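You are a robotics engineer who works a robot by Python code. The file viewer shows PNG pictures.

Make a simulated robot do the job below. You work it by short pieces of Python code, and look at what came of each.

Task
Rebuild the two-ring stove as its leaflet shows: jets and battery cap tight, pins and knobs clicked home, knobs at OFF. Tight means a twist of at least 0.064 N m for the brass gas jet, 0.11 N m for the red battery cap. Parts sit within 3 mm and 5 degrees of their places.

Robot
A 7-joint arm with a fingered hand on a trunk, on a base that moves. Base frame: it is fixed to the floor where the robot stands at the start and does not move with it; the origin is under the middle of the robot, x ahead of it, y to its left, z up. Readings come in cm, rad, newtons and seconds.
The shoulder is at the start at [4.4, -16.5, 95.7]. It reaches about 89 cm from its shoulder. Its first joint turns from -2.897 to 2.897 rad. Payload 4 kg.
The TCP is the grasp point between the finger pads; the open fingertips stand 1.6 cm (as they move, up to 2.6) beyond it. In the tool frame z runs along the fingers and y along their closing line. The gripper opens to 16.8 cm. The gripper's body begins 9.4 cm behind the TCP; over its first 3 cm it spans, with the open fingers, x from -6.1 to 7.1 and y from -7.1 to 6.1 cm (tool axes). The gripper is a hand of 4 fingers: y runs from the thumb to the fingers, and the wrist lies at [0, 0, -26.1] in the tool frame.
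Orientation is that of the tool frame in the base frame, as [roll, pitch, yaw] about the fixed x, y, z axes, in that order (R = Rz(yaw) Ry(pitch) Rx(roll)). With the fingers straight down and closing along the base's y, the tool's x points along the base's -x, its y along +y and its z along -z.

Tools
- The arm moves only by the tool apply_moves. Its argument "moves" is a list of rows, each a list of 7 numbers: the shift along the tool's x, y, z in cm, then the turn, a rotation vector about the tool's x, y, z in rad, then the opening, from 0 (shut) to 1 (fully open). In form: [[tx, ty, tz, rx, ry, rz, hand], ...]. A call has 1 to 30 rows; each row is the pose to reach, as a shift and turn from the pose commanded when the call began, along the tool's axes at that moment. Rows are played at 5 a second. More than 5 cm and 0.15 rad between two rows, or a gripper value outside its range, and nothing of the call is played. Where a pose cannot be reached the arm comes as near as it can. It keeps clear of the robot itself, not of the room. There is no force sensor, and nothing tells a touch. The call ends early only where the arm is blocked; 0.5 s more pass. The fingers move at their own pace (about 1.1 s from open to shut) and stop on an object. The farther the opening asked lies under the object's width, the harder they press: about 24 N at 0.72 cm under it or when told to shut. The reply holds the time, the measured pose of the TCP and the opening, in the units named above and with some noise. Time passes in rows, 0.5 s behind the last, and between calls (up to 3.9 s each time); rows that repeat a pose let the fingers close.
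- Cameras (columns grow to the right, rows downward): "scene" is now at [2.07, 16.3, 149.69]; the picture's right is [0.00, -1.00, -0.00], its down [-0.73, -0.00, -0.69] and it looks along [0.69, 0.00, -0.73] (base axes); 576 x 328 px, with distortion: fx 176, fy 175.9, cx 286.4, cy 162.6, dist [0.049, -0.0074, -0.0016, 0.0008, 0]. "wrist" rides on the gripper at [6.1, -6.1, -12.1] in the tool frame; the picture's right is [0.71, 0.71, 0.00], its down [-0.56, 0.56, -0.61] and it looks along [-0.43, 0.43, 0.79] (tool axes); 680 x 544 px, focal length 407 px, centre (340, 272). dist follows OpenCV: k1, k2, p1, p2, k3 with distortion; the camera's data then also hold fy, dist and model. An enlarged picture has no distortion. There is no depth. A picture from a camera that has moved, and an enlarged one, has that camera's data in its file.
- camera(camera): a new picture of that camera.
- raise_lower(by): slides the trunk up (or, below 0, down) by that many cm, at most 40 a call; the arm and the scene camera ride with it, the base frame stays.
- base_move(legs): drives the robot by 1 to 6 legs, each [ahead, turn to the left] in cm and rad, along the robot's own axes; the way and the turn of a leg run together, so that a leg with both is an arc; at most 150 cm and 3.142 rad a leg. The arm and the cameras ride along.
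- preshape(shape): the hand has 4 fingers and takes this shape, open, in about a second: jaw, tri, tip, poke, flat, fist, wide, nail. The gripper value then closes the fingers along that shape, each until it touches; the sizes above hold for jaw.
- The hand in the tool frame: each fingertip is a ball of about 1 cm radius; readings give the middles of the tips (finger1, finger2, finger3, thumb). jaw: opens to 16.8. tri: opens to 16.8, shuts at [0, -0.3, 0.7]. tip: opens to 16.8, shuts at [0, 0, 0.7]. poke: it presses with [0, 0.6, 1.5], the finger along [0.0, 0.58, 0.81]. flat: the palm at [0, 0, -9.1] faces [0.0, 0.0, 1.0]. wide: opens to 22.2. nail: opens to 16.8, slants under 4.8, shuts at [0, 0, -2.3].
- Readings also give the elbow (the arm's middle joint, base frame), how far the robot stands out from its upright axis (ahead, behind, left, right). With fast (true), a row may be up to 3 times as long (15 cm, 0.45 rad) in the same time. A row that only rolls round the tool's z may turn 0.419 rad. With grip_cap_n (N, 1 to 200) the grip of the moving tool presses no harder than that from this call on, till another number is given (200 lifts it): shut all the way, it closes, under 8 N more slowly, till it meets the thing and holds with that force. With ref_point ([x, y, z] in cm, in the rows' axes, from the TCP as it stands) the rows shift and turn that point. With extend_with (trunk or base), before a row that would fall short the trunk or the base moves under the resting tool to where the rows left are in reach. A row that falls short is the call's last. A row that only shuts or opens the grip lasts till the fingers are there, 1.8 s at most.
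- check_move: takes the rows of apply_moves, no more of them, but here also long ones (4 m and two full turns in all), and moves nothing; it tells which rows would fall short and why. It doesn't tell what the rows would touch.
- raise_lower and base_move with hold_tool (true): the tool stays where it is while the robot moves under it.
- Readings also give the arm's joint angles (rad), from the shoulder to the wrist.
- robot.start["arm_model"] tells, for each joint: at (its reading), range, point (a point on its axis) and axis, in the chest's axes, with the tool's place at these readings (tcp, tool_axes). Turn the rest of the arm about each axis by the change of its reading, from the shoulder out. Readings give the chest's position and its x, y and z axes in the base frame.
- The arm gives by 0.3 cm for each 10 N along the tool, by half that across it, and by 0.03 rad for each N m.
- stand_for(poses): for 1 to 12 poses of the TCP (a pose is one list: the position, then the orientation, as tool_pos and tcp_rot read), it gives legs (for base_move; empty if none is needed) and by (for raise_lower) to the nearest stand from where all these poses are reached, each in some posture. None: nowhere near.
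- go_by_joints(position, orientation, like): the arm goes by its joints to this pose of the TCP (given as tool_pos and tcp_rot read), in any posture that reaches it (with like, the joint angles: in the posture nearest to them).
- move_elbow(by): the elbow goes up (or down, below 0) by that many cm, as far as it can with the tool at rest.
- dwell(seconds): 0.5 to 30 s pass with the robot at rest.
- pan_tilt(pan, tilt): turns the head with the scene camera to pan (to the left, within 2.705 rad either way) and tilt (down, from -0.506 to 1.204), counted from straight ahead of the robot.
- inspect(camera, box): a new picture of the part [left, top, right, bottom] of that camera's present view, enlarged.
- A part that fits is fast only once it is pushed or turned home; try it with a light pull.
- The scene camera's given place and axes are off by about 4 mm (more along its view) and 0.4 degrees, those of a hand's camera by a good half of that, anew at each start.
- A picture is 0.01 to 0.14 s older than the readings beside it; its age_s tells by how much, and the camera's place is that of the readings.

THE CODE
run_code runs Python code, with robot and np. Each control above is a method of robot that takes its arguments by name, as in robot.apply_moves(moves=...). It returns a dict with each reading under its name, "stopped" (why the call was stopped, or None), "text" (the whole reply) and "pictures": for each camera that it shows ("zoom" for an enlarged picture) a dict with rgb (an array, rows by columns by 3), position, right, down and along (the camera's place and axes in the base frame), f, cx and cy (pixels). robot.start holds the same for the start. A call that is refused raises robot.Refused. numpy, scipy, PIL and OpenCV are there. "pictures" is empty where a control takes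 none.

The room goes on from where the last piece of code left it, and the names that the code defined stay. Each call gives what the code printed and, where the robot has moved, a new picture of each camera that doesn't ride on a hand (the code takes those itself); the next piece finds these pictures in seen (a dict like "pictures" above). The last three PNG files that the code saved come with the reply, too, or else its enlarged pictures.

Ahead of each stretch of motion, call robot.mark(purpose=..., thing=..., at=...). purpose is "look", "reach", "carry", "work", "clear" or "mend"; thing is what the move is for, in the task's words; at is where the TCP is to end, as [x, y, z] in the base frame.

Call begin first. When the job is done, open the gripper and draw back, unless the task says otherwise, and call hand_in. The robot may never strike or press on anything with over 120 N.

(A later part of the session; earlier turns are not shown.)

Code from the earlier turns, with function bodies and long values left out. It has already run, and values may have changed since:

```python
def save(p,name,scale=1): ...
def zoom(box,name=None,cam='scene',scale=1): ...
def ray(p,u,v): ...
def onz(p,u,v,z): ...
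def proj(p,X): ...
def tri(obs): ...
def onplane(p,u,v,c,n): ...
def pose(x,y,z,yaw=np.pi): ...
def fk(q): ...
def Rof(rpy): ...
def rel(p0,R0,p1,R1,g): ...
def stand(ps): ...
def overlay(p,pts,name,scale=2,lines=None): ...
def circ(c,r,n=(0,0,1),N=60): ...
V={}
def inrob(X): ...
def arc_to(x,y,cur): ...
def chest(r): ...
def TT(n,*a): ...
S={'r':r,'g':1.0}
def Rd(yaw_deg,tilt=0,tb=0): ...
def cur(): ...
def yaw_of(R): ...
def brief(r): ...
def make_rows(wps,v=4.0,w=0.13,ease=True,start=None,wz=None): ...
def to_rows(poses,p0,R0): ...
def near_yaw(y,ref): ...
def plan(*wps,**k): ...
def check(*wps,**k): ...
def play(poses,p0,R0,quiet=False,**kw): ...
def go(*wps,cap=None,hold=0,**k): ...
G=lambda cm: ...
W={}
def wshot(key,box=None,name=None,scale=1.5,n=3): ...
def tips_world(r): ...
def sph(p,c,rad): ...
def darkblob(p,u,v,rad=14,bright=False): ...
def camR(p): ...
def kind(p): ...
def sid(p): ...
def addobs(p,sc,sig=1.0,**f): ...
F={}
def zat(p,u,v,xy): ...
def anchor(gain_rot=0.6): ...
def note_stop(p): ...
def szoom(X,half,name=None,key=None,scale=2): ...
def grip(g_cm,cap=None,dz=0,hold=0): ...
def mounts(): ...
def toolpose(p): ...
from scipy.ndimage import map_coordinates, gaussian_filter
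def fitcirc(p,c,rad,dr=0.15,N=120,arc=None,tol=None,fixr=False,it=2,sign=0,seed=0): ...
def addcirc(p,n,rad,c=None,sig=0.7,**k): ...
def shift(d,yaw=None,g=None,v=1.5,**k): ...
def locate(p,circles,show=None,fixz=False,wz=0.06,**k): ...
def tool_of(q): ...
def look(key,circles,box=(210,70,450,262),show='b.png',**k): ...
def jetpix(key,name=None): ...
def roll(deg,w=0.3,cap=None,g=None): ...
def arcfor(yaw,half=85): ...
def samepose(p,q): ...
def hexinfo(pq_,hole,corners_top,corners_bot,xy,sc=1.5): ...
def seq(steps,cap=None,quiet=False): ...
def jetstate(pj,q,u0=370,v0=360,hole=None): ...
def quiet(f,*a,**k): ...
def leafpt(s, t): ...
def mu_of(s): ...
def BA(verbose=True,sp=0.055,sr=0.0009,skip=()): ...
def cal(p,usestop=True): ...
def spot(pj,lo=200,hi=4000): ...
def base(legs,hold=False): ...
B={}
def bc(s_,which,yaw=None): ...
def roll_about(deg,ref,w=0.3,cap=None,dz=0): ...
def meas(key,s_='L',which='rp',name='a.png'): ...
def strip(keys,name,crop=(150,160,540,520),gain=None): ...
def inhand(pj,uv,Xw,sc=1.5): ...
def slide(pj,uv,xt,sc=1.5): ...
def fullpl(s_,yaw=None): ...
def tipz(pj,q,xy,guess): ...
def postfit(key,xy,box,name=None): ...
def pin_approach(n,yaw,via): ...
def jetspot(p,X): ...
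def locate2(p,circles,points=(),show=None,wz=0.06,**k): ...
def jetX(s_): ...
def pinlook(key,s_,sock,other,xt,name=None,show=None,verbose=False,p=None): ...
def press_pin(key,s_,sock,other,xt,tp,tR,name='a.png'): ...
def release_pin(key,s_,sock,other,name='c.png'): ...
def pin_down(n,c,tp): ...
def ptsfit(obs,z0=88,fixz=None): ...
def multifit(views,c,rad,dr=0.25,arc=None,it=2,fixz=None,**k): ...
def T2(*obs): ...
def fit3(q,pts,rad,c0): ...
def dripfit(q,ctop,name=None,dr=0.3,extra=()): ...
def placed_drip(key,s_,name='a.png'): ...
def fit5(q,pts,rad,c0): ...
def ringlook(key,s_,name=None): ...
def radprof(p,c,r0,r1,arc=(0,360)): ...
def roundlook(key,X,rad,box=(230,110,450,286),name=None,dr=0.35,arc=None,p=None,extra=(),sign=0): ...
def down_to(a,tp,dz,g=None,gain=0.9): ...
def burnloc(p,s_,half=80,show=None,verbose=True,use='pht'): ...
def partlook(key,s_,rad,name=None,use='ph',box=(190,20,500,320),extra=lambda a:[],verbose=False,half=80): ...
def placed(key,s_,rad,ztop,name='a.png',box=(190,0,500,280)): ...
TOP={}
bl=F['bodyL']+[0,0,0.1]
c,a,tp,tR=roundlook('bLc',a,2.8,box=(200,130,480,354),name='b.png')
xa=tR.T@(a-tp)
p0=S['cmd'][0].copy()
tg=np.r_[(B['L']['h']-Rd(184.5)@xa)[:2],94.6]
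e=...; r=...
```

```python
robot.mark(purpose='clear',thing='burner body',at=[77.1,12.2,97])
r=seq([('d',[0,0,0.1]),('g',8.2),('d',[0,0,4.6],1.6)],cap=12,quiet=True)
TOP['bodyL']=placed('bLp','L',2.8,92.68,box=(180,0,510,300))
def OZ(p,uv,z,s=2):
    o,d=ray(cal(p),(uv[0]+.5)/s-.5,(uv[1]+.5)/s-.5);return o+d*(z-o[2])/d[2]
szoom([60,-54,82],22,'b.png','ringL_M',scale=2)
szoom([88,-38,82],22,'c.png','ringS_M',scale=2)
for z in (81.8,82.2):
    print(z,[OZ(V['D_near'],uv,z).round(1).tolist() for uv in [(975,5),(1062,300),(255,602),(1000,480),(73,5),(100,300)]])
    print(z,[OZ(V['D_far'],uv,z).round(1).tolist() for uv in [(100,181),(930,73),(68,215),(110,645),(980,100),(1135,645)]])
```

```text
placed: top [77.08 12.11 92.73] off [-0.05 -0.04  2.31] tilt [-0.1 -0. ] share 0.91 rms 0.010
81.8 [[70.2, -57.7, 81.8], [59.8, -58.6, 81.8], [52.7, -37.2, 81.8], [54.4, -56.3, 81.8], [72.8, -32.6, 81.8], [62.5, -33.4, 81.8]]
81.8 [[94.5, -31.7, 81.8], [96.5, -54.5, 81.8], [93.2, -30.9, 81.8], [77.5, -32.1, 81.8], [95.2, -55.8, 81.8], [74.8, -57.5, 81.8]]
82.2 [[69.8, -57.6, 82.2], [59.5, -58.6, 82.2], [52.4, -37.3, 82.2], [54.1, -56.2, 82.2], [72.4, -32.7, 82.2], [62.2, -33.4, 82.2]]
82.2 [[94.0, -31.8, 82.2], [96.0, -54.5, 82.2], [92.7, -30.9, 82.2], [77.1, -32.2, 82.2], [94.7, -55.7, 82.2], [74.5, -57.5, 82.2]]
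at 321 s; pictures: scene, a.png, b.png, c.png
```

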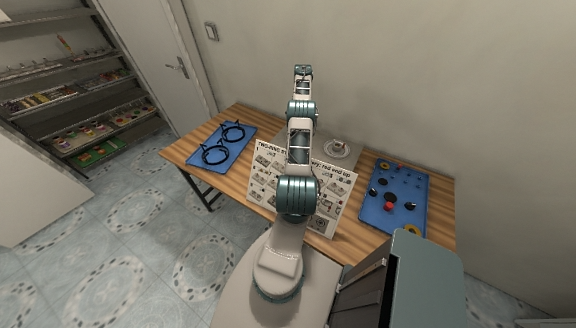

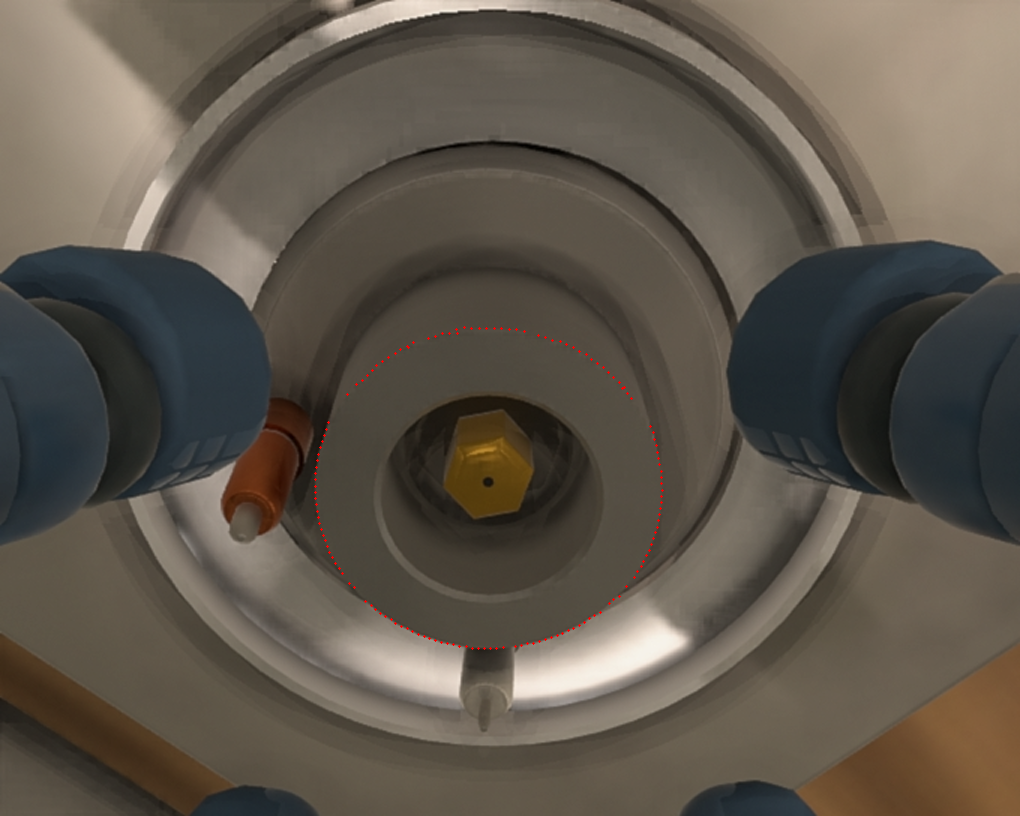

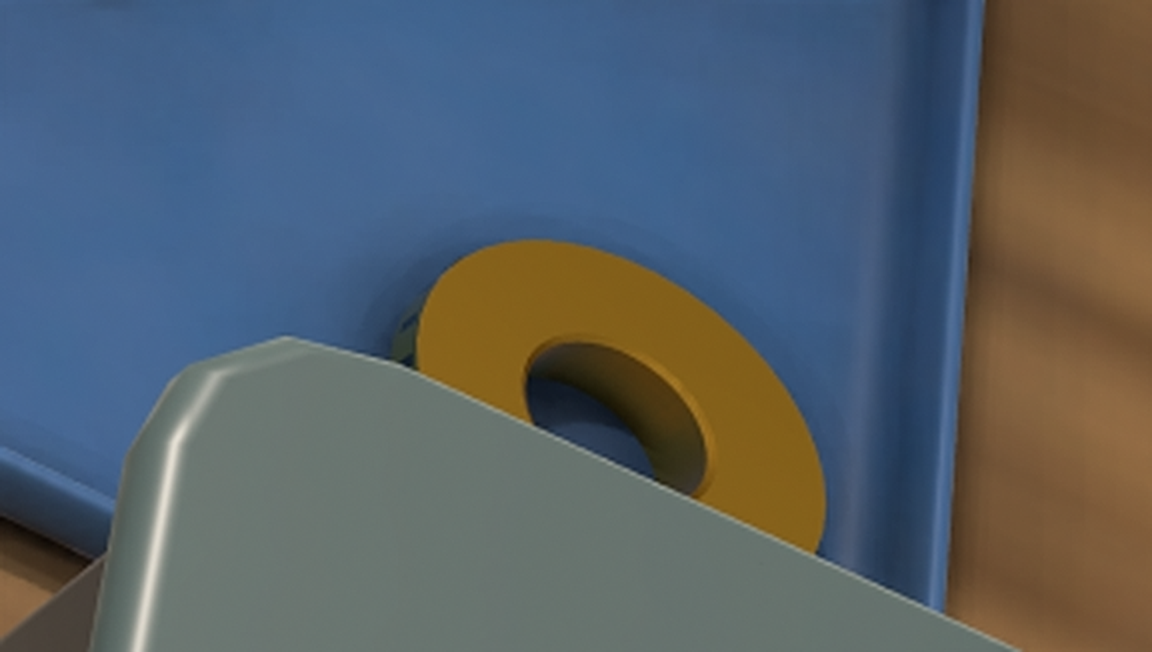

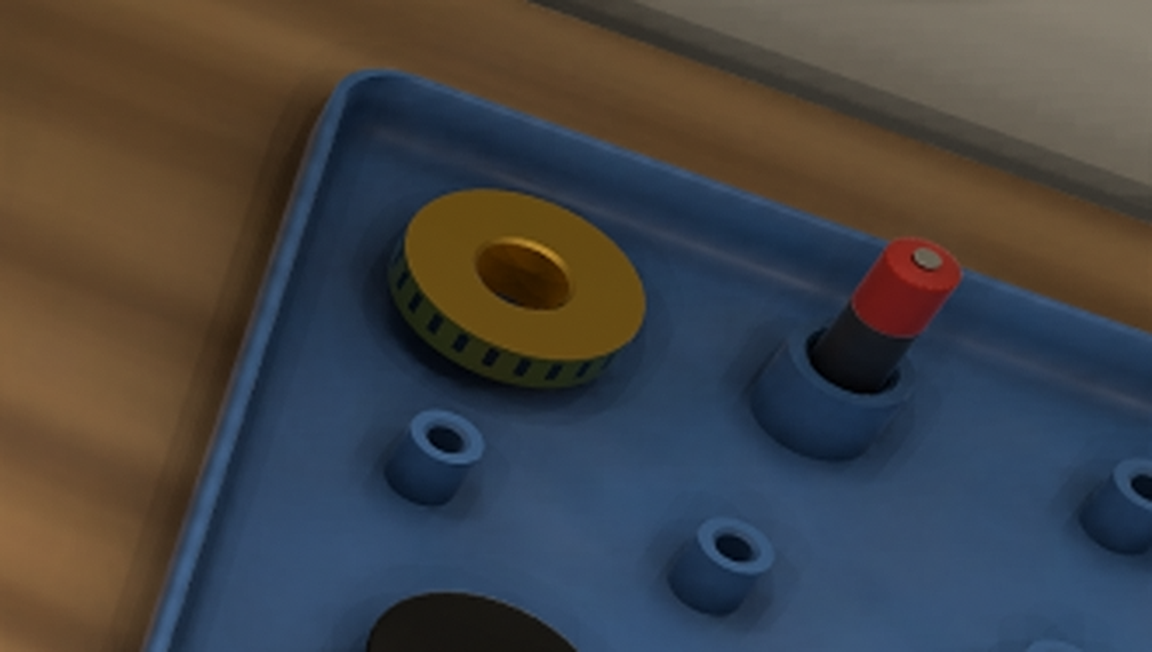

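```python
rl=F['ringL']+[-0.05,-0.03,0.1]
wp=[([77,6,99],182,G(7.0)),([76,-20,99.3],165,G(7.0)),([68,-44,95.5],146,G(7.0)),([60.3,-53,90],140,G(7.0)),([rl[0],rl[1],86.3],140,G(7.0))]
check(*wp)
robot.mark(purpose='reach',thing='brass ring',at=[float(rl[0]),float(rl[1]),82.65])
r=go(*wp)
c,a,tp,tR=roundlook('rLa',rl,2.95,box=(190,90,490,330),name='a.png')
```

```text
20 every row is in reach
fingertips at the last pose, as now bent (base frame): [[55.4, -50.7, 85.5], [62.5, -50.1, 85.5], [63.1, -57.2, 85.5], [56.0, -57.8, 85.6]]
!! t: 324.5
tool_pos: [67.28, -44.54, 95.08]
tcp_rot: [3.135, -0.002, 2.535]
grip_width: 6.95
shape: jaw
fingertips: [[4.39, -0.05, 0.67], [0.06, 4.46, 0.71], [-4.56, -0.04, 0.57], [-0.01, -4.41, 0.74]]
joint angles: [2.285, -0.248, 0.457, 1.642, -0.01, 1.042, -1.34]
elbow: [42.26, -35.09, 132.65]
joints allow a turn about the tool's z of: [4.538, -0.349]
trunk travel left (down, up): [-58.9, 0.1]
robot x, y, heading: [16.2, -24.96, 1.652]
stands out: [25.5, 30.8, 26.7, 57.0]
chest position: [15.93, -25.3, 110.53]
chest axes: [[-0.0811, 0.9967, 0.0009], [-0.9967, -0.0811, -0.0004], [-0.0003, -0.001, 1.0]]
head pan, tilt: [-1.052, 0.848]
stopped in row 17: the arm was blocked (arm near the robot's body); the commanded pose is now the measured one
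t 324.5 tcp [67.28, -44.54, 95.08] rot [3.135, -0.002, 2.535] yaw 145.2 w 6.95 stopped stopped in row 17: the arm was blocked (arm near the robot's body); the commanded pose is now the measured one
  q [2.285, -0.248, 0.457, 1.642, -0.01, 1.042, -1.34] chest [15.93, -25.3, 110.53] shoulder [ 28.82 -29.13] elbow [42.26, -35.09, 132.65]
  tips [[4.39, -0.05, 0.67], [0.06, 4.46, 0.71], [-4.56, -0.04, 0.57], [-0.01, -4.41, 0.74]]
Traceback (most recent call last):
  File "code153", line 6, in <module>
    c,a,tp,tR=roundlook('rLa',rl,2.95,box=(190,90,490,330),name='a.png')
              ~~~~~~~~~^^^^^^^^^^^^^^^^^^^^^^^^^^^^^^^^^^^^^^^^^^^^^^^^^
  File "code141", line 3, in roundlook
    q=cal(p);c,rr,sh,pts=fitcirc(q,X,rad,dr=dr,arc=arc,fixr=True,N=160,sign=sign);a,e=fit3(q,pts,rad,c);tp,tR=tool_of(q)
                         ~~~~~~~^^^^^^^^^^^^^^^^^^^^^^^^^^^^^^^^^^^^^^^^^^^^^^^^^
  File "code39", line 25, in fitcirc
    q=pts[rng.choice(len(pts),3,replace=False)]
          ~~~~~~~~~~^^^^^^^^^^^^^^^^^^^^^^^^^^
ValueError: a must be a positive integer unless no samples are taken
at 324 s; pictures: scene, 875_zoom.png, 876_zoom.png
```

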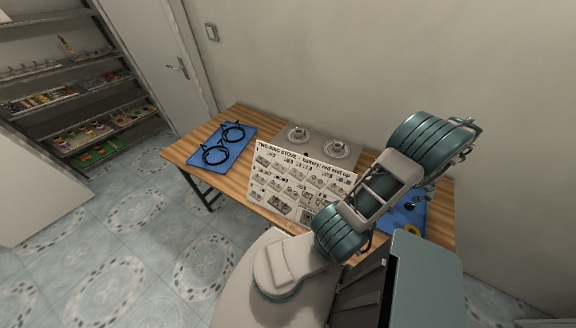

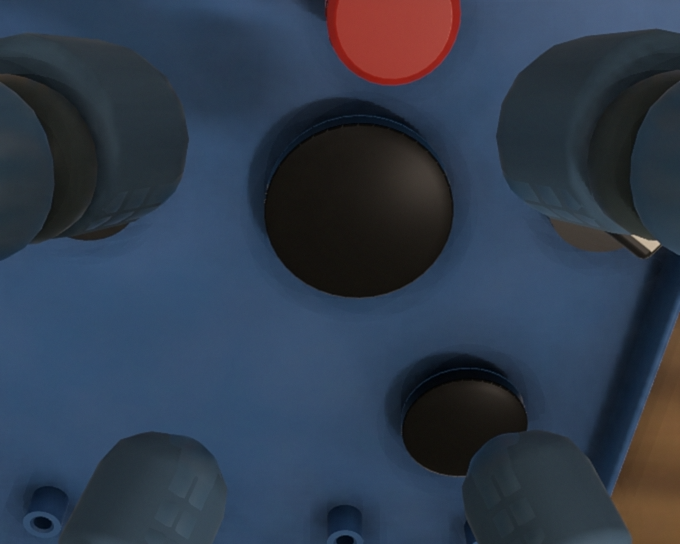

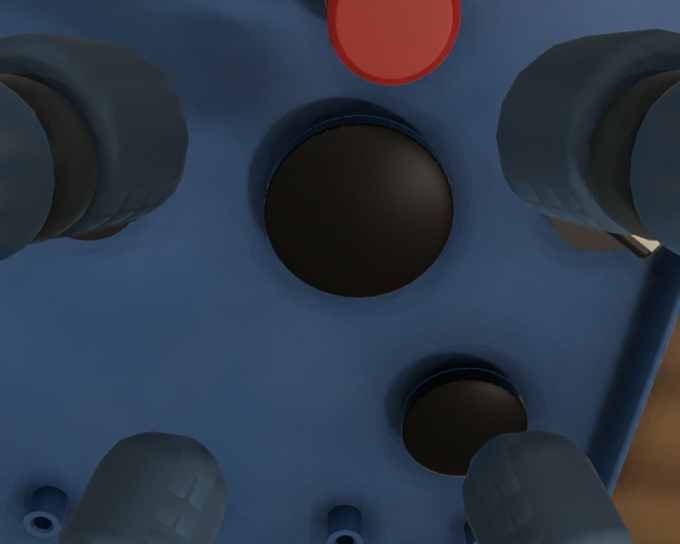

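```python
r=base([[0,np.radians(-15)]])
wp=[([59.6,-54.8,90],139,G(7.0)),([rl[0],rl[1],86.3],140,G(7.0))]
check(*wp)
r=go(*wp)
if not r['stopped']:
    c,a,tp,tR=roundlook('rLa',rl,2.95,box=(190,90,490,330),name='a.png')
```

```text
t 325.9 tcp [60.47, -57.2, 95.04] rot [3.137, -0.004, 2.271] yaw 130.1 w 6.95 stopped None
  q [2.283, -0.246, 0.459, 1.641, -0.012, 1.044, -1.34] chest [16.05, -25.3, 110.55] shoulder [ 27.5  -32.37] elbow [39.22, -41.23, 132.51]
  tips [[4.39, -0.05, 0.67], [0.06, 4.46, 0.71], [-4.56, -0.04, 0.57], [-0.01, -4.41, 0.74]]
  base [16.05, -25.3, 1.386] heading 79.4
4 every row is in reach
fingertips at the last pose, as now bent (base frame): [[56.0, -51.2, 85.6], [62.3, -50.6, 85.6], [62.8, -56.9, 85.6], [56.5, -57.4, 85.6]]
t 327.2 tcp [59.42, -53.99, 86.37] rot [3.137, 0.001, 2.445] yaw 140.1 w 6.95 stopped None
  q [2.279, -0.293, 0.545, 1.857, -0.003, 0.738, -1.47] chest [16.04, -25.29, 110.55] shoulder [ 27.55 -32.31] elbow [41.21, -41.66, 131.48]
  tips [[4.39, -0.05, 0.67], [0.06, 4.46, 0.71], [-4.56, -0.04, 0.57], [-0.01, -4.41, 0.74]]
at given z [ 59.24 -54.    82.4 ] r 2.962 share 0.99 | free z [ 59.2  -54.    82.46] rms 0.005 | minus tool [-0.19  0.04 -3.93] [-0.22  0.03 -3.87]
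at 327 s; pictures: scene, a.png
```

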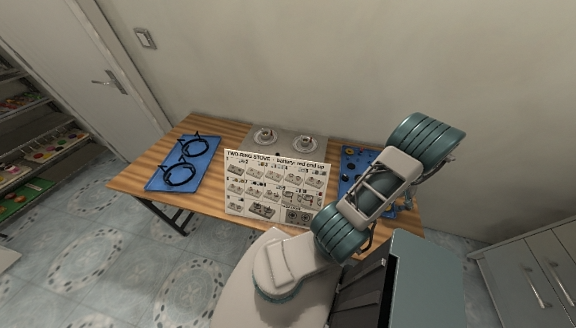

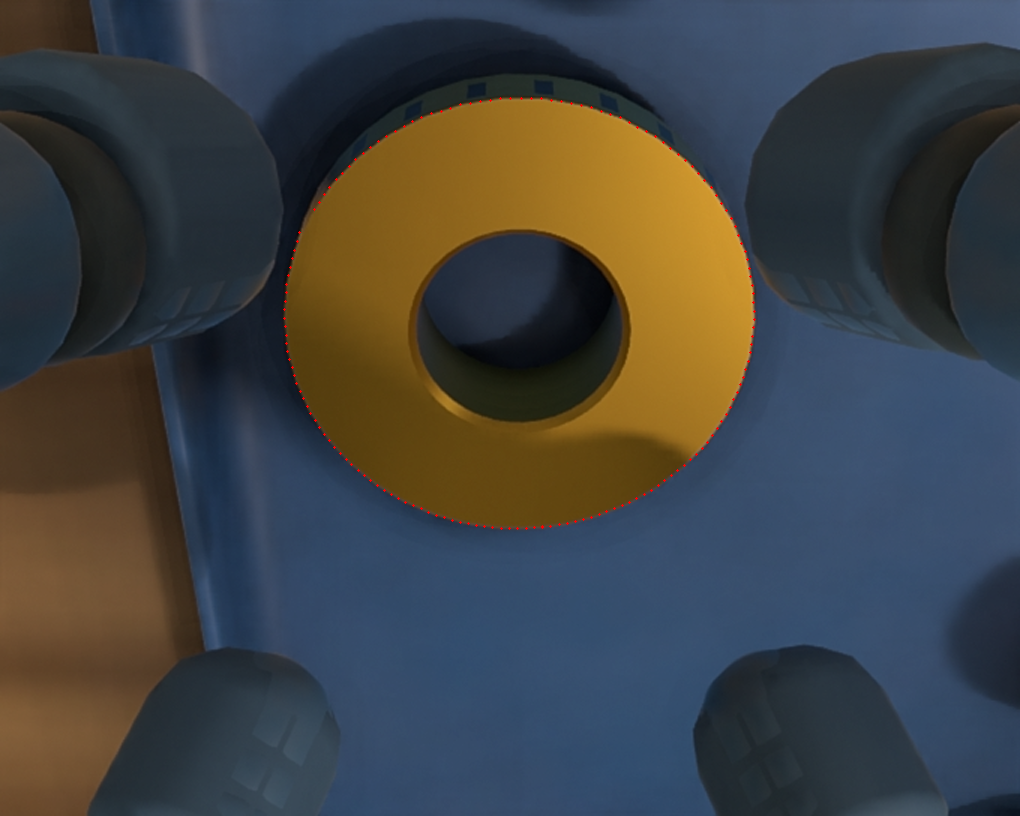

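```python
q=cal(W['rLa'])
def edge_z(q,a,rad,b,z0,z1,half=35):
    "heights of edges down the near wall of an upright round part"
    im=gaussian_filter(q['rgb'].astype(float),(0.7,0.7,0));t=np.radians(np.linspace(b-half,b+half,60));zs=np.arange(z0,z1,0.02)
    X=np.stack([np.outer(a[0]+rad*np.cos(t),np.ones(len(zs))),np.outer(a[1]+rad*np.sin(t),np.ones(len(zs))),np.outer(np.ones(len(t)),a[2]-zs)],-1);uv=proj(q,X.reshape(-1,3))
    val=np.stack([map_coordinates(im[...,ch],[uv[:,1],uv[:,0]],order=1,mode='nearest') for ch in range(3)],-1).reshape(len(t),len(zs),3)
    g=np.linalg.norm(np.gradient(val,axis=1),axis=2).mean(0)
    return [(round(float(zs[j]),2),round(float(g[j]),2)) for j in range(1,len(zs)-1) if g[j]>=g[j-1] and g[j]>g[j+1] and g[j]>0.2*g.max()]
print('outer wall',edge_z(q,a,2.95,185,0.15,2.0),'bore',edge_z(q,a,1.25,5,0.25,2.2))
down_to(a,tp,0.22,gain=0.8)
c,a,tp,tR=roundlook('rLb',a,2.95,box=(190,120,490,360),name='b.png')
assert np.hypot(*(a-tp)[:2])<0.3 and -0.4<(a-tp)[2]<-0.05
r=seq([('g',0),('h',1)],cap=10)
c,a,tp,tR=roundlook('rLc',a,2.95,box=(190,120,490,360),name='a.png');xa=tR.T@(a-tp);print(xa)
```

```text
outer wall [(0.87, 5.52)] bore [(0.33, 0.45), (0.85, 0.69), (0.99, 0.81), (1.21, 1.18), (1.45, 2.04), (1.93, 0.99), (2.03, 0.98)]
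t 328.5 tcp [59.25, -54.14, 82.75] rot [3.138, 0.003, 2.442] yaw 139.9 w 6.95 stopped None
  q [2.276, -0.284, 0.63, 1.869, -0.003, 0.641, -1.473] chest [16.05, -25.3, 110.55] shoulder [ 27.59 -32.29] elbow [42.7, -42.69, 129.77]
  tips [[4.39, -0.05, 0.67], [0.06, 4.46, 0.71], [-4.56, -0.04, 0.57], [-0.01, -4.41, 0.74]]
at given z [ 59.25 -54.07  82.46] r 2.957 share 0.97 | free z [ 59.23 -54.07  82.49] rms 0.005 | minus tool [ 0.01  0.01 -0.31] [-0.01  0.01 -0.28]
t 330.2 tcp [59.24, -54.11, 82.72] rot [3.139, 0.001, 2.444] yaw 140.0 w 5.35 stopped None
  q [2.276, -0.284, 0.63, 1.871, -0.003, 0.639, -1.473] chest [16.05, -25.3, 110.55] shoulder [ 27.6  -32.29] elbow [42.7, -42.69, 129.77]
  tips [[3.47, -0.04, 0.72], [-0.09, 3.56, 0.59], [-3.55, 0.04, 0.71], [0.01, -3.68, 0.58]]
at given z [ 59.25 -54.07  82.49] r 2.948 share 0.78 | free z [ 59.26 -54.07  82.49] rms 0.006 | minus tool [ 0.03 -0.02 -0.25] [ 0.03 -0.02 -0.26]
[-0.04  0.01  0.26]
at 330 s; pictures: scene, b.png, a.png
```

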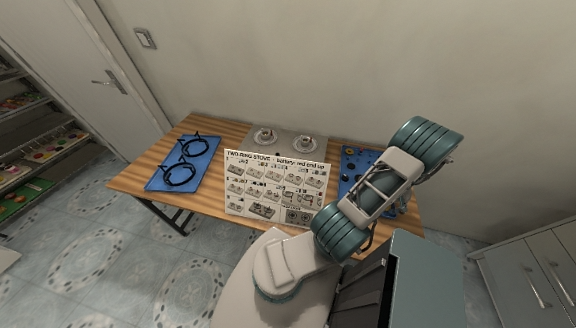

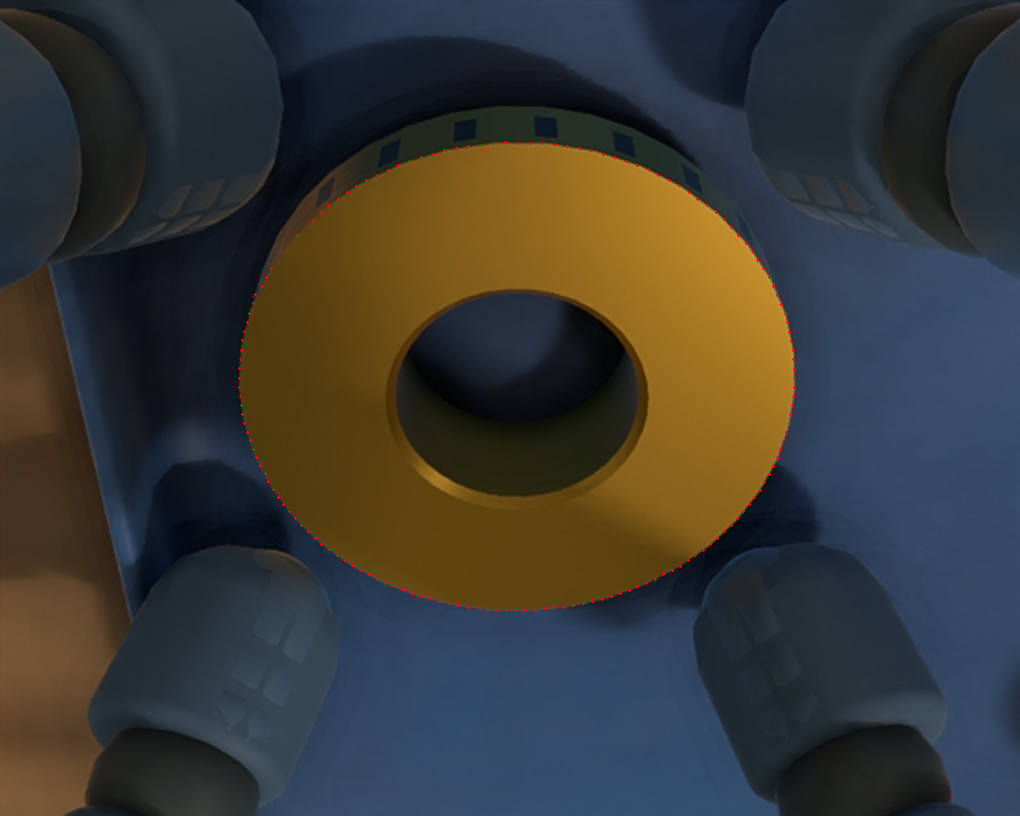

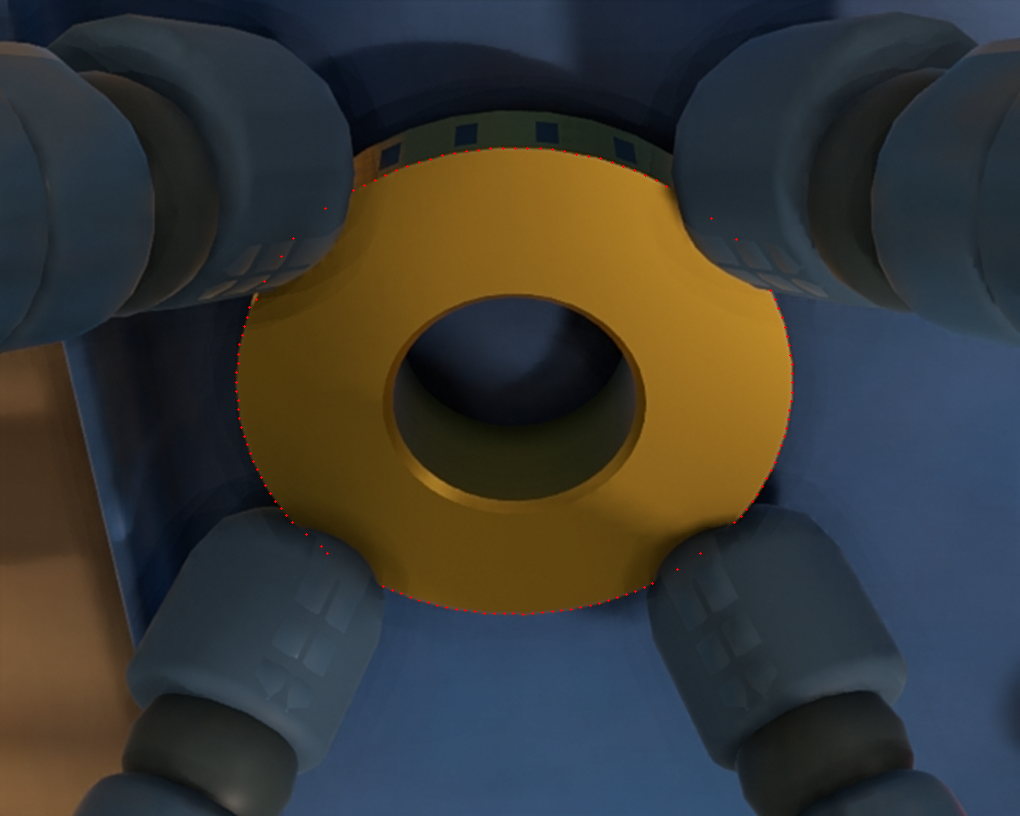

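```python
robot.mark(purpose='carry',thing='brass ring',at=[77.1,12.12,93.9])
p0=S['cmd'][0].copy();tg=np.r_[(TOP['bodyL']-Rd(184.5)@xa)[:2]-[0.1,0.1],95.9]
r=go((p0+[0,0,1.5],140,0),(p0+[0.8,0.8,6],141,0),([68,-42,97],148,0),([76,-18,99.3],163,0),([77,4,99],181,0),(tg+[0,-0.7,1.7],184.5,0),(tg,184.5,0),v=3.8,cap=10)
e,q=partlook('rLd','L',2.95,'a.png',use='pht',half=68,verbose=True,box=(180,0,510,330),extra=lambda a:[circ(a-[0,0,0.9],2.95),circ(TOP['bodyL'],2.8),circ(TOP['bodyL']-[0,0,3.2],2.8)])
```

```text
t 335.2 tcp [76.73, 11.98, 95.8] rot [-3.14, 0.003, -3.062] yaw 184.6 w 5.37 stopped None
  q [1.192, -0.382, 0.901, 0.867, 0.007, 1.374, -1.079] chest [16.05, -25.29, 110.54] shoulder [ 33.42 -16.18] elbow [52.54, -3.95, 123.94]
  tips [[3.47, -0.04, 0.72], [-0.09, 3.56, 0.59], [-3.61, -0.03, 0.56], [0.01, -3.68, 0.58]]
   circ [77.13 12.13 89.38] d [-0.1  -0.01] r 4.293/4.299 share 1.02
   circ [77.08 12.2  89.15] d [-0.1   0.05] r 4.706/4.710 share 0.95
   circ [77.06 12.2  90.29] d [-0.09  0.04] r 6.814/6.820 share 0.93
   shift [0.087, -0.04, 0.088]
top-boss [-0.35 -0.22  5.17] in hand [-0.09  0.03  0.35] tilt [0.2 0.2] share 0.82 rms 0.010 act-cmd [-0.26 -0.11  0.05]
at 335 s; pictures: scene, a.png
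```

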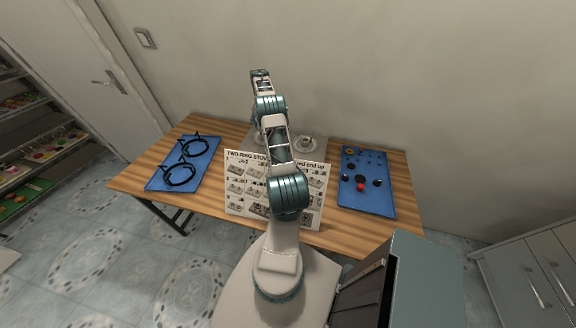

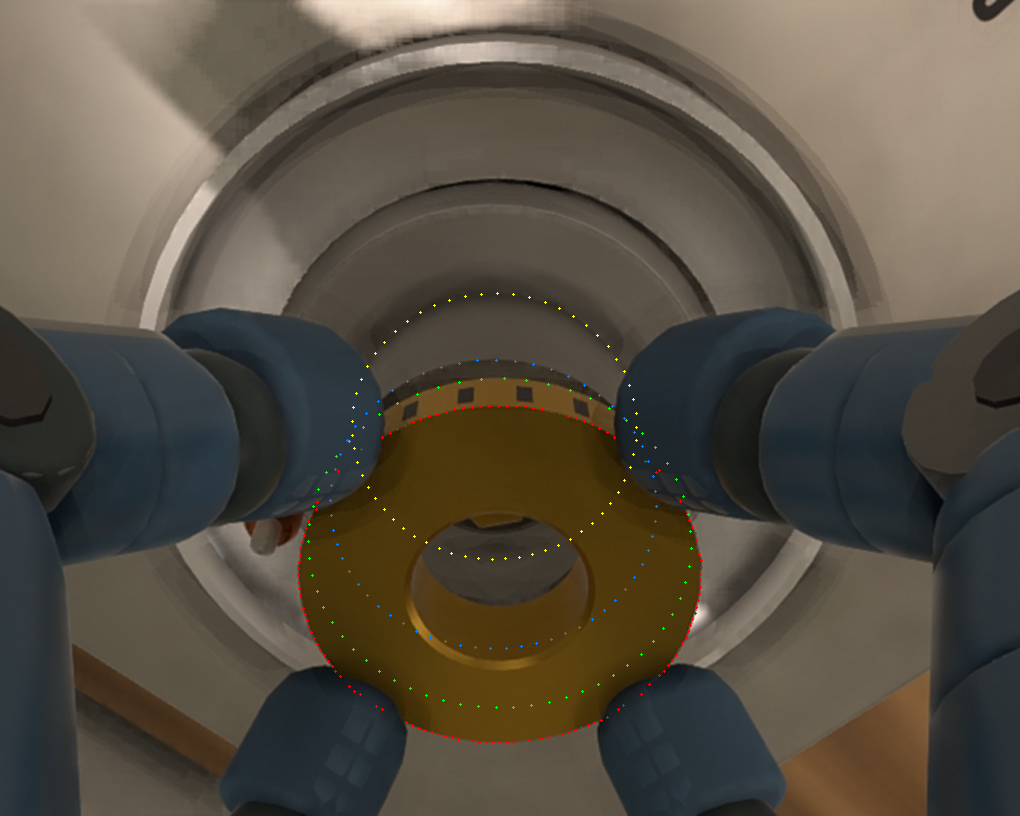

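```python
off=TOP['bodyL']-B['L']['h'];xa=np.array([-0.09,0.03,0.35]);ee=e-off
r=seq([('d',[-ee[0]*0.9,-ee[1]*0.9,-0.4],0.8),('d',[0,0,1.75-ee[2]+0.4],0.7)],cap=10,quiet=True)
e,q=partlook('rLe','L',2.95,'b.png',use='pht',half=66,box=(180,0,510,330));ee=e-off;print('to body',ee)
if np.hypot(*ee[:2])<0.16:
    r=seq([('d',[-ee[0]*0.6,-ee[1]*0.6,-0.25],0.4),('d',[0,0,0.9-ee[2]+0.25-0.06],0.3)],cap=10)
    e,q=partlook('rLf','L',2.95,'a.png',use='pht',half=64,box=(180,0,510,330),extra=lambda a:[circ(a-[0,0,0.9],2.95)]);print('to body',e-off)
```

```text
top-boss [ 0.1  -0.01  4.19] in hand [-0.09  0.03  0.36] tilt [0.2 0.4] share 0.83 rms 0.012 act-cmd [-0.09 -0.07  0.19]
to body [0.14 0.03 1.88]
t 337.3 tcp [77.06, 12.08, 93.83] rot [-3.14, 0.004, -3.063] yaw 184.5 w 5.38 stopped None
  q [1.213, -0.408, 0.949, 0.848, 0.005, 1.34, -1.072] chest [16.0, -25.29, 110.44] shoulder [ 33.44 -16.52] elbow [53.13, -3.54, 122.98]
  tips [[3.47, -0.04, 0.72], [-0.09, 3.56, 0.59], [-3.61, -0.03, 0.56], [0.01, -3.68, 0.58]]
top-boss [ 0.08 -0.04  3.17] in hand [-0.07  0.01  0.3 ] tilt [-0.1 -0.1] share 0.91 rms 0.012 act-cmd [-0.   -0.06  0.15]
to body [0.12 0.   0.86]
at 337 s; pictures: scene, b.png, a.png
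```

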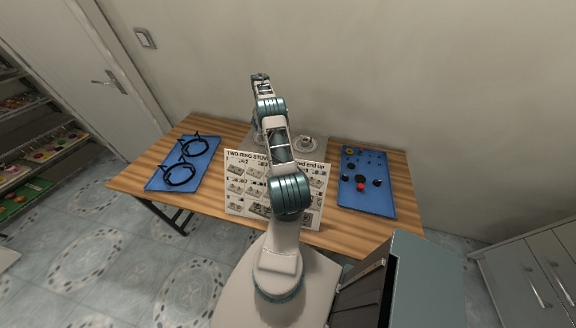

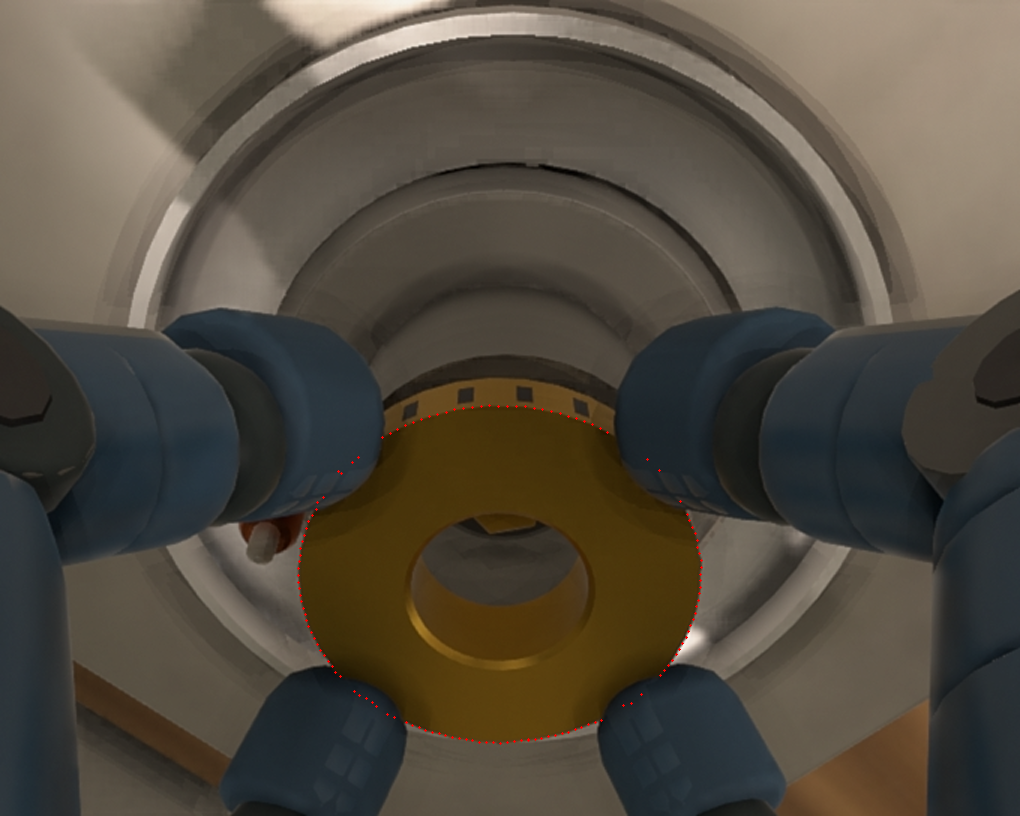

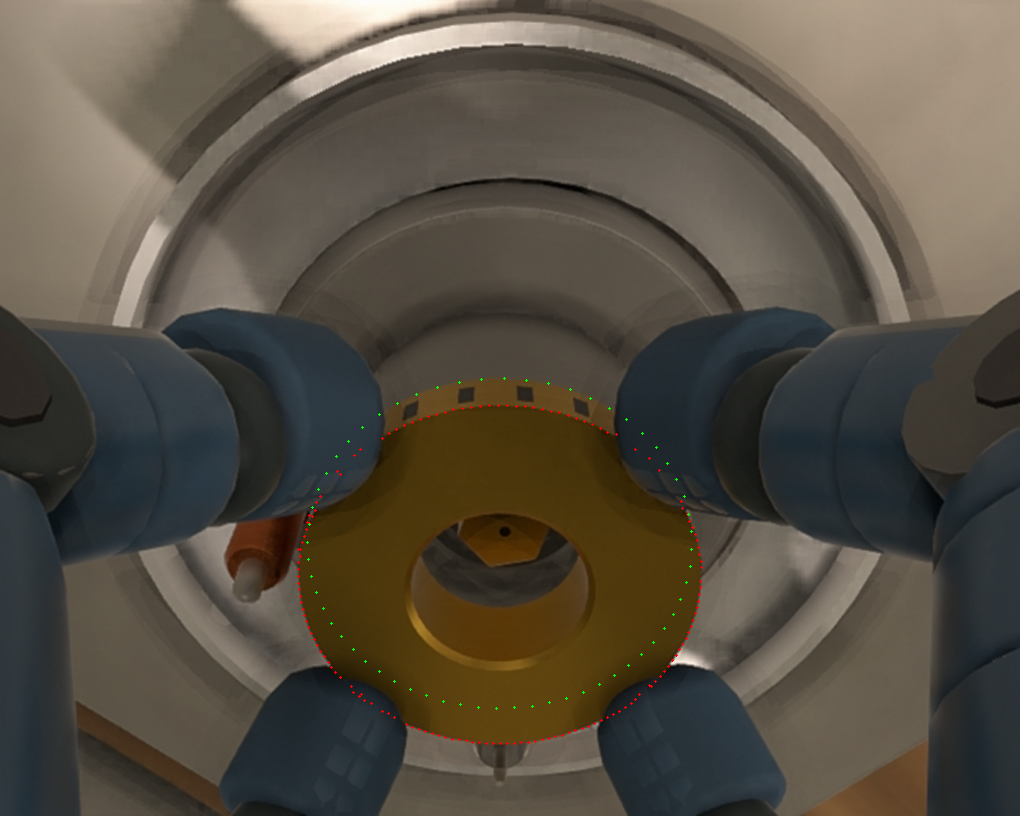

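```python
robot.mark(purpose='clear',thing='brass ring',at=[77.1,12.1,98.3])
r=seq([('d',[-0.03,0,0.05]),('g',7.4),('d',[0,0,4.5],1.6)],cap=10,quiet=True)
TOP['ringL']=placed('rLp','L',2.95,93.6,box=(180,0,510,300))
```

```text
placed: top [77.21 12.13 93.57] off [ 0.08 -0.02  3.15] tilt [-0.1  0. ] share 0.99 rms 0.006
at 339 s; pictures: scene, a.png
```

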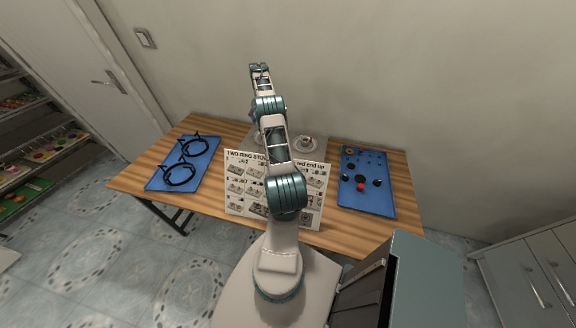

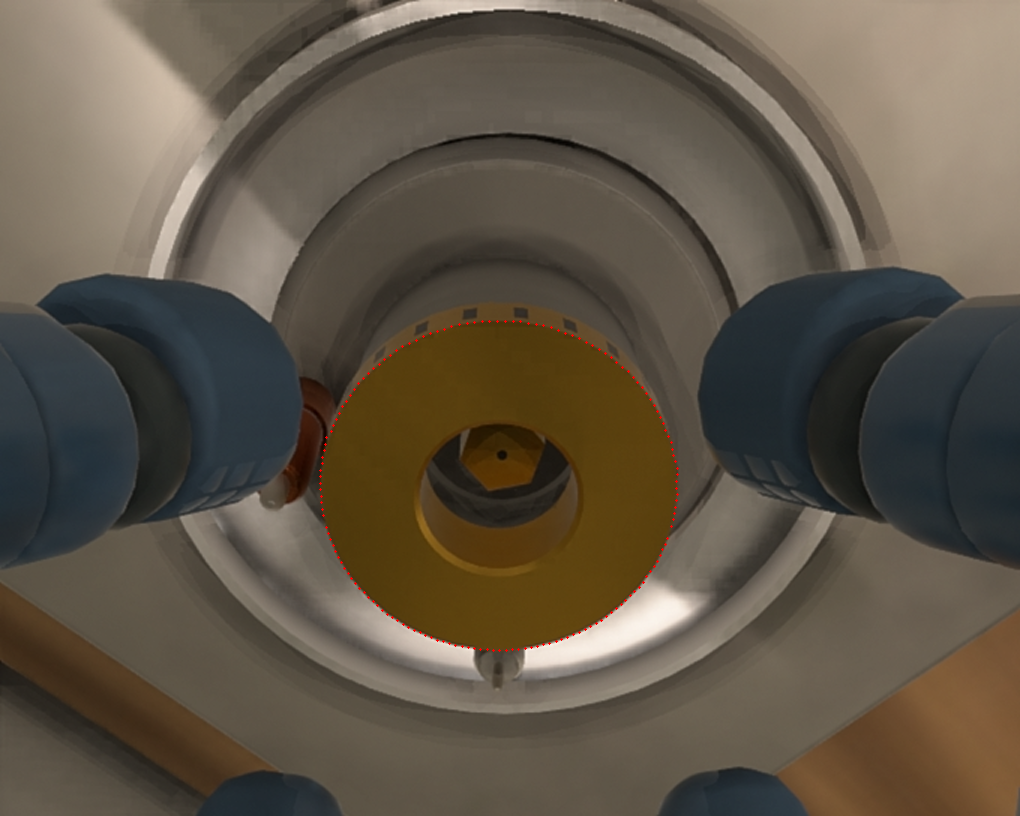

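```python
rs=F['ringS'].copy()
robot.mark(purpose='reach',thing='brass ring',at=[float(rs[0]),float(rs[1]),82.65])
r=base([[-15,0],[3,np.radians(-37)]])
wp=[([87.6,-39.5,94.5],143,G(5.9)),([89.1,-36,89.5],140,G(5.9)),([rs[0]-0.1,rs[1],87.3],140,G(5.9))]
check(*wp,([rs[0],rs[1],82.65],140,G(5.9)))
```

```text
t 342.9 tcp [86.03, -45.05, 98.34] rot [3.141, 0.002, 2.565] yaw 147.0 w 7.42 stopped None
  q [1.157, -0.337, 0.918, 0.745, 0.009, 1.475, -1.093] chest [14.66, -37.5, 110.45] shoulder [ 34.24 -40.33] elbow [57.36, -42.46, 123.28]
  tips [[4.49, 0.08, 0.72], [0.04, 4.63, 0.6], [-4.57, -0.04, 0.66], [0.03, -4.63, 0.62]]
  base [14.66, -37.5, 0.732] heading 41.9
7 every row is in reach
fingertips at the last pose, as now bent (base frame): [[85.9, -32.7, 81.9], [92.3, -32.1, 82.0], [92.9, -38.6, 81.9], [86.4, -39.2, 82.0]]
at 343 s; pictures: scene
```

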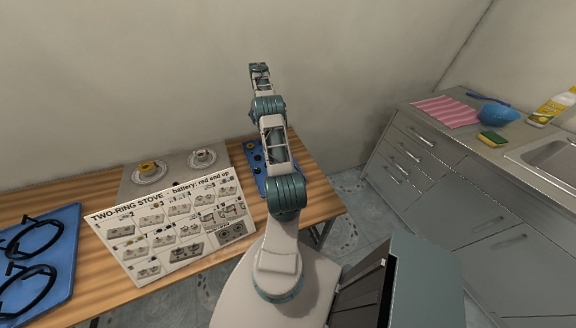

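```python
r=go(*wp)
c,a,tp,tR=roundlook('rSa',rs,2.35,box=(200,80,480,304),name='a.png',dr=0.45)
```

```text
t 344.3 tcp [89.24, -35.69, 87.54] rot [-3.14, 0.004, 2.444] yaw 140.0 w 5.88 stopped None
  q [0.983, -0.286, 1.154, 0.686, 0.014, 1.3, -0.852] chest [14.65, -37.5, 110.45] shoulder [ 35.19 -37.61] elbow [60.63, -36.67, 117.94]
  tips [[3.79, 0.03, 0.51], [0.0, 3.92, 0.66], [-3.95, -0.02, 0.64], [0.02, -3.83, 0.67]]
at given z [ 89.41 -35.56  82.45] r 2.356 share 0.96 | free z [ 89.39 -35.56  82.5 ] rms 0.005 | minus tool [ 0.21  0.19 -5.14] [ 0.19  0.19 -5.09]
at 344 s; pictures: scene, a.png
```

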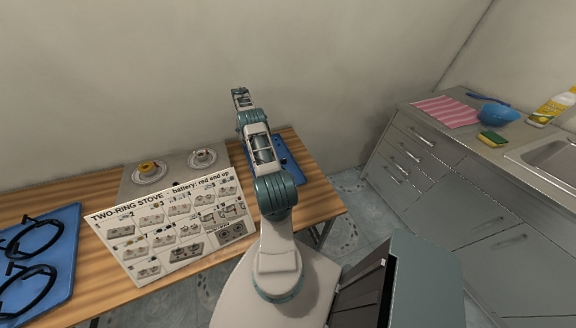

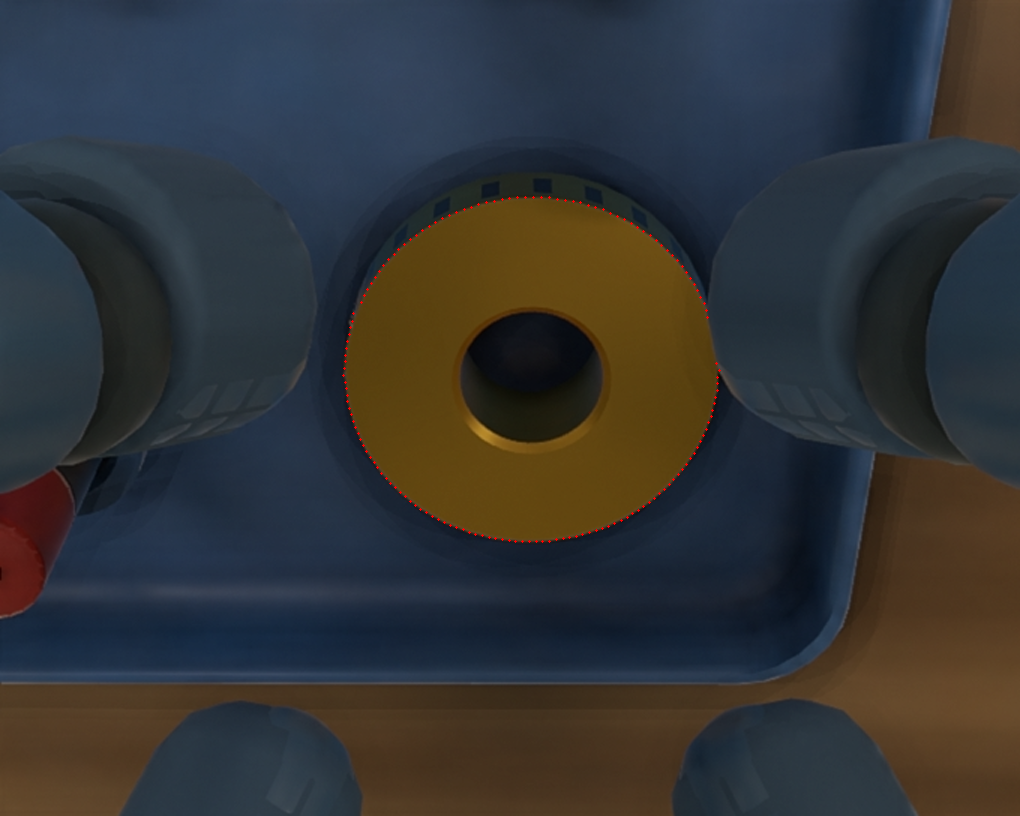

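```python
down_to(a,tp,0.2,gain=0.8)
c,a,tp,tR=roundlook('rSb',a,2.35,box=(210,140,470,348),name='b.png')
assert np.hypot(*(a-tp)[:2])<0.3 and -0.36<(a-tp)[2]<0.0
r=seq([('g',0),('h',1)],cap=11)
c,a,tp,tR=roundlook('rSc',a,2.35,box=(210,140,470,348),name='b.png');xa=tR.T@(a-tp);print(xa)
assert 3.7<r['grip_width']<4.9
robot.mark(purpose='carry',thing='brass ring',at=[78.85,-10.78,93.9])
p0=S['cmd'][0].copy();tg=np.r_[(TOP['bodyS']-Rd(184.5)@xa)[:2],95.7]
r=go((p0+[0,0,1.5],140,0),(p0+[-0.5,0.2,6],142,0),([85.5,-32,96.5],153,0),([80.5,-17,98.7],178,0),(tg+[0.1,-0.7,1.7],184.5,0),(tg,184.5,0),v=3.8,cap=11)
e,q=partlook('rSd','R',2.35,'a.png',use='pht',half=70,box=(180,0,510,330),extra=lambda a:[circ(a-[0,0,0.9],2.35),circ(TOP['bodyS'],2.2),circ(TOP['bodyS']-[0,0,3.2],2.2)])
```

```text
t 345.6 tcp [89.5, -35.51, 82.29] rot [3.141, 0.006, 2.444] yaw 140.0 w 5.9 stopped None
  q [0.993, -0.305, 1.262, 0.66, 0.01, 1.218, -0.841] chest [14.48, -37.42, 110.28] shoulder [ 34.98 -37.69] elbow [61.28, -36.64, 114.94]
  tips [[3.92, 0.02, 0.6], [0.02, 3.97, 0.72], [-3.95, -0.02, 0.64], [0.02, -3.83, 0.67]]
at given z [ 89.29 -35.65  82.5 ] r 2.326 share 0.99 | free z [ 89.38 -35.64  82.36] rms 0.004 | minus tool [-0.11 -0.12  0.16] [-0.02 -0.11  0.03]
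Traceback (most recent call last):
  File "code161", line 3, in <module>
    assert np.hypot(*(a-tp)[:2])<0.3 and -0.36<(a-tp)[2]<0.0
           ^^^^^^^^^^^^^^^^^^^^^^^^^^^^^^^^^^^^^^^^^^^^^^^^^
AssertionError
at 346 s; pictures: scene, b.png
```

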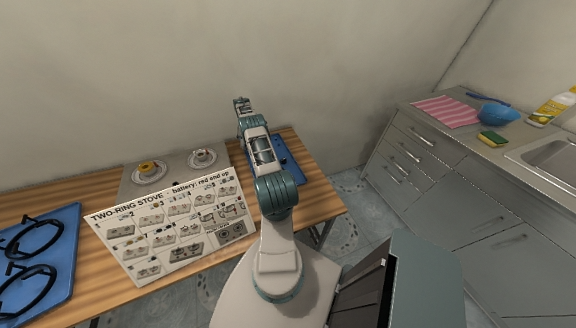

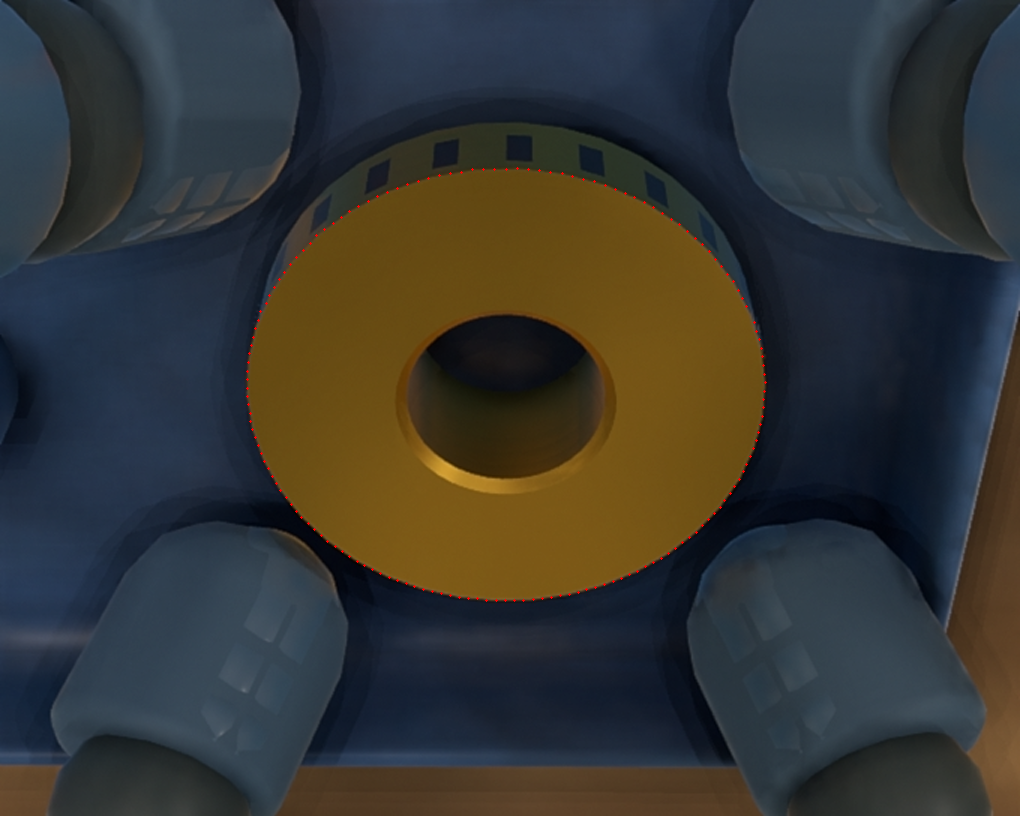

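```python
r=seq([('d',[0,-0.04,0.15]),('g',0),('h',1)],cap=11)
c,a,tp,tR=roundlook('rSc',a,2.35,box=(210,140,470,348),name='b.png');xa=tR.T@(a-tp);print(xa)
assert 3.7<r['grip_width']<4.9 and xa[2]<0.36
robot.mark(purpose='carry',thing='brass ring',at=[78.85,-10.78,93.9])
p0=S['cmd'][0].copy();tg=np.r_[(TOP['bodyS']-Rd(184.5)@xa)[:2],95.7]
r=go((p0+[0,0,1.5],140,0),(p0+[-0.5,0.2,6],142,0),([85.5,-32,96.5],153,0),([80.5,-17,98.7],178,0),(tg+[0.1,-0.7,1.7],184.5,0),(tg,184.5,0),v=3.8,cap=11)
e,q=partlook('rSd','R',2.35,'a.png',use='pht',half=70,box=(180,0,510,330),extra=lambda a:[circ(a-[0,0,0.9],2.35),circ(TOP['bodyS'],2.2),circ(TOP['bodyS']-[0,0,3.2],2.2)])
```

```text
t 347.2 tcp [89.36, -35.7, 82.51] rot [3.141, 0.006, 2.444] yaw 140.0 w 4.05 stopped None
  q [1.0, -0.314, 1.253, 0.674, 0.01, 1.211, -0.84] chest [14.5, -37.44, 110.28] shoulder [ 34.96 -37.82] elbow [61.21, -36.18, 115.18]
  tips [[2.97, -0.01, 0.62], [-0.09, 2.96, 0.58], [-3.06, -0.06, 0.66], [-0.02, -2.93, 0.68]]
at given z [ 89.48 -35.67  82.36] r 2.357 share 0.71 | free z [ 89.46 -35.68  82.4 ] rms 0.006 | minus tool [ 0.16 -0.01 -0.08] [ 0.13 -0.01 -0.04]
[-0.11  0.07  0.04]
t 350.2 tcp [78.66, -10.62, 95.75] rot [-3.139, -0.001, -3.065] yaw 184.4 w 4.04 stopped None
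  q [0.942, -0.757, 0.84, 0.976, 0.01, 1.326, -1.11] chest [14.66, -37.4, 110.43] shoulder [ 35.35 -36.84] elbow [54.11, -25.16, 125.19]
  tips [[2.97, -0.01, 0.62], [-0.09, 2.96, 0.58], [-3.01, -0.02, 0.68], [0.03, -2.83, 0.75]]
top-boss [-0.23  0.14  5.34] in hand [-0.14  0.1   0.12] tilt [ 0.7 -0. ] share 0.76 rms 0.011 act-cmd [-0.18  0.12  0.18]
at 350 s; pictures: scene, b.png, a.png
```

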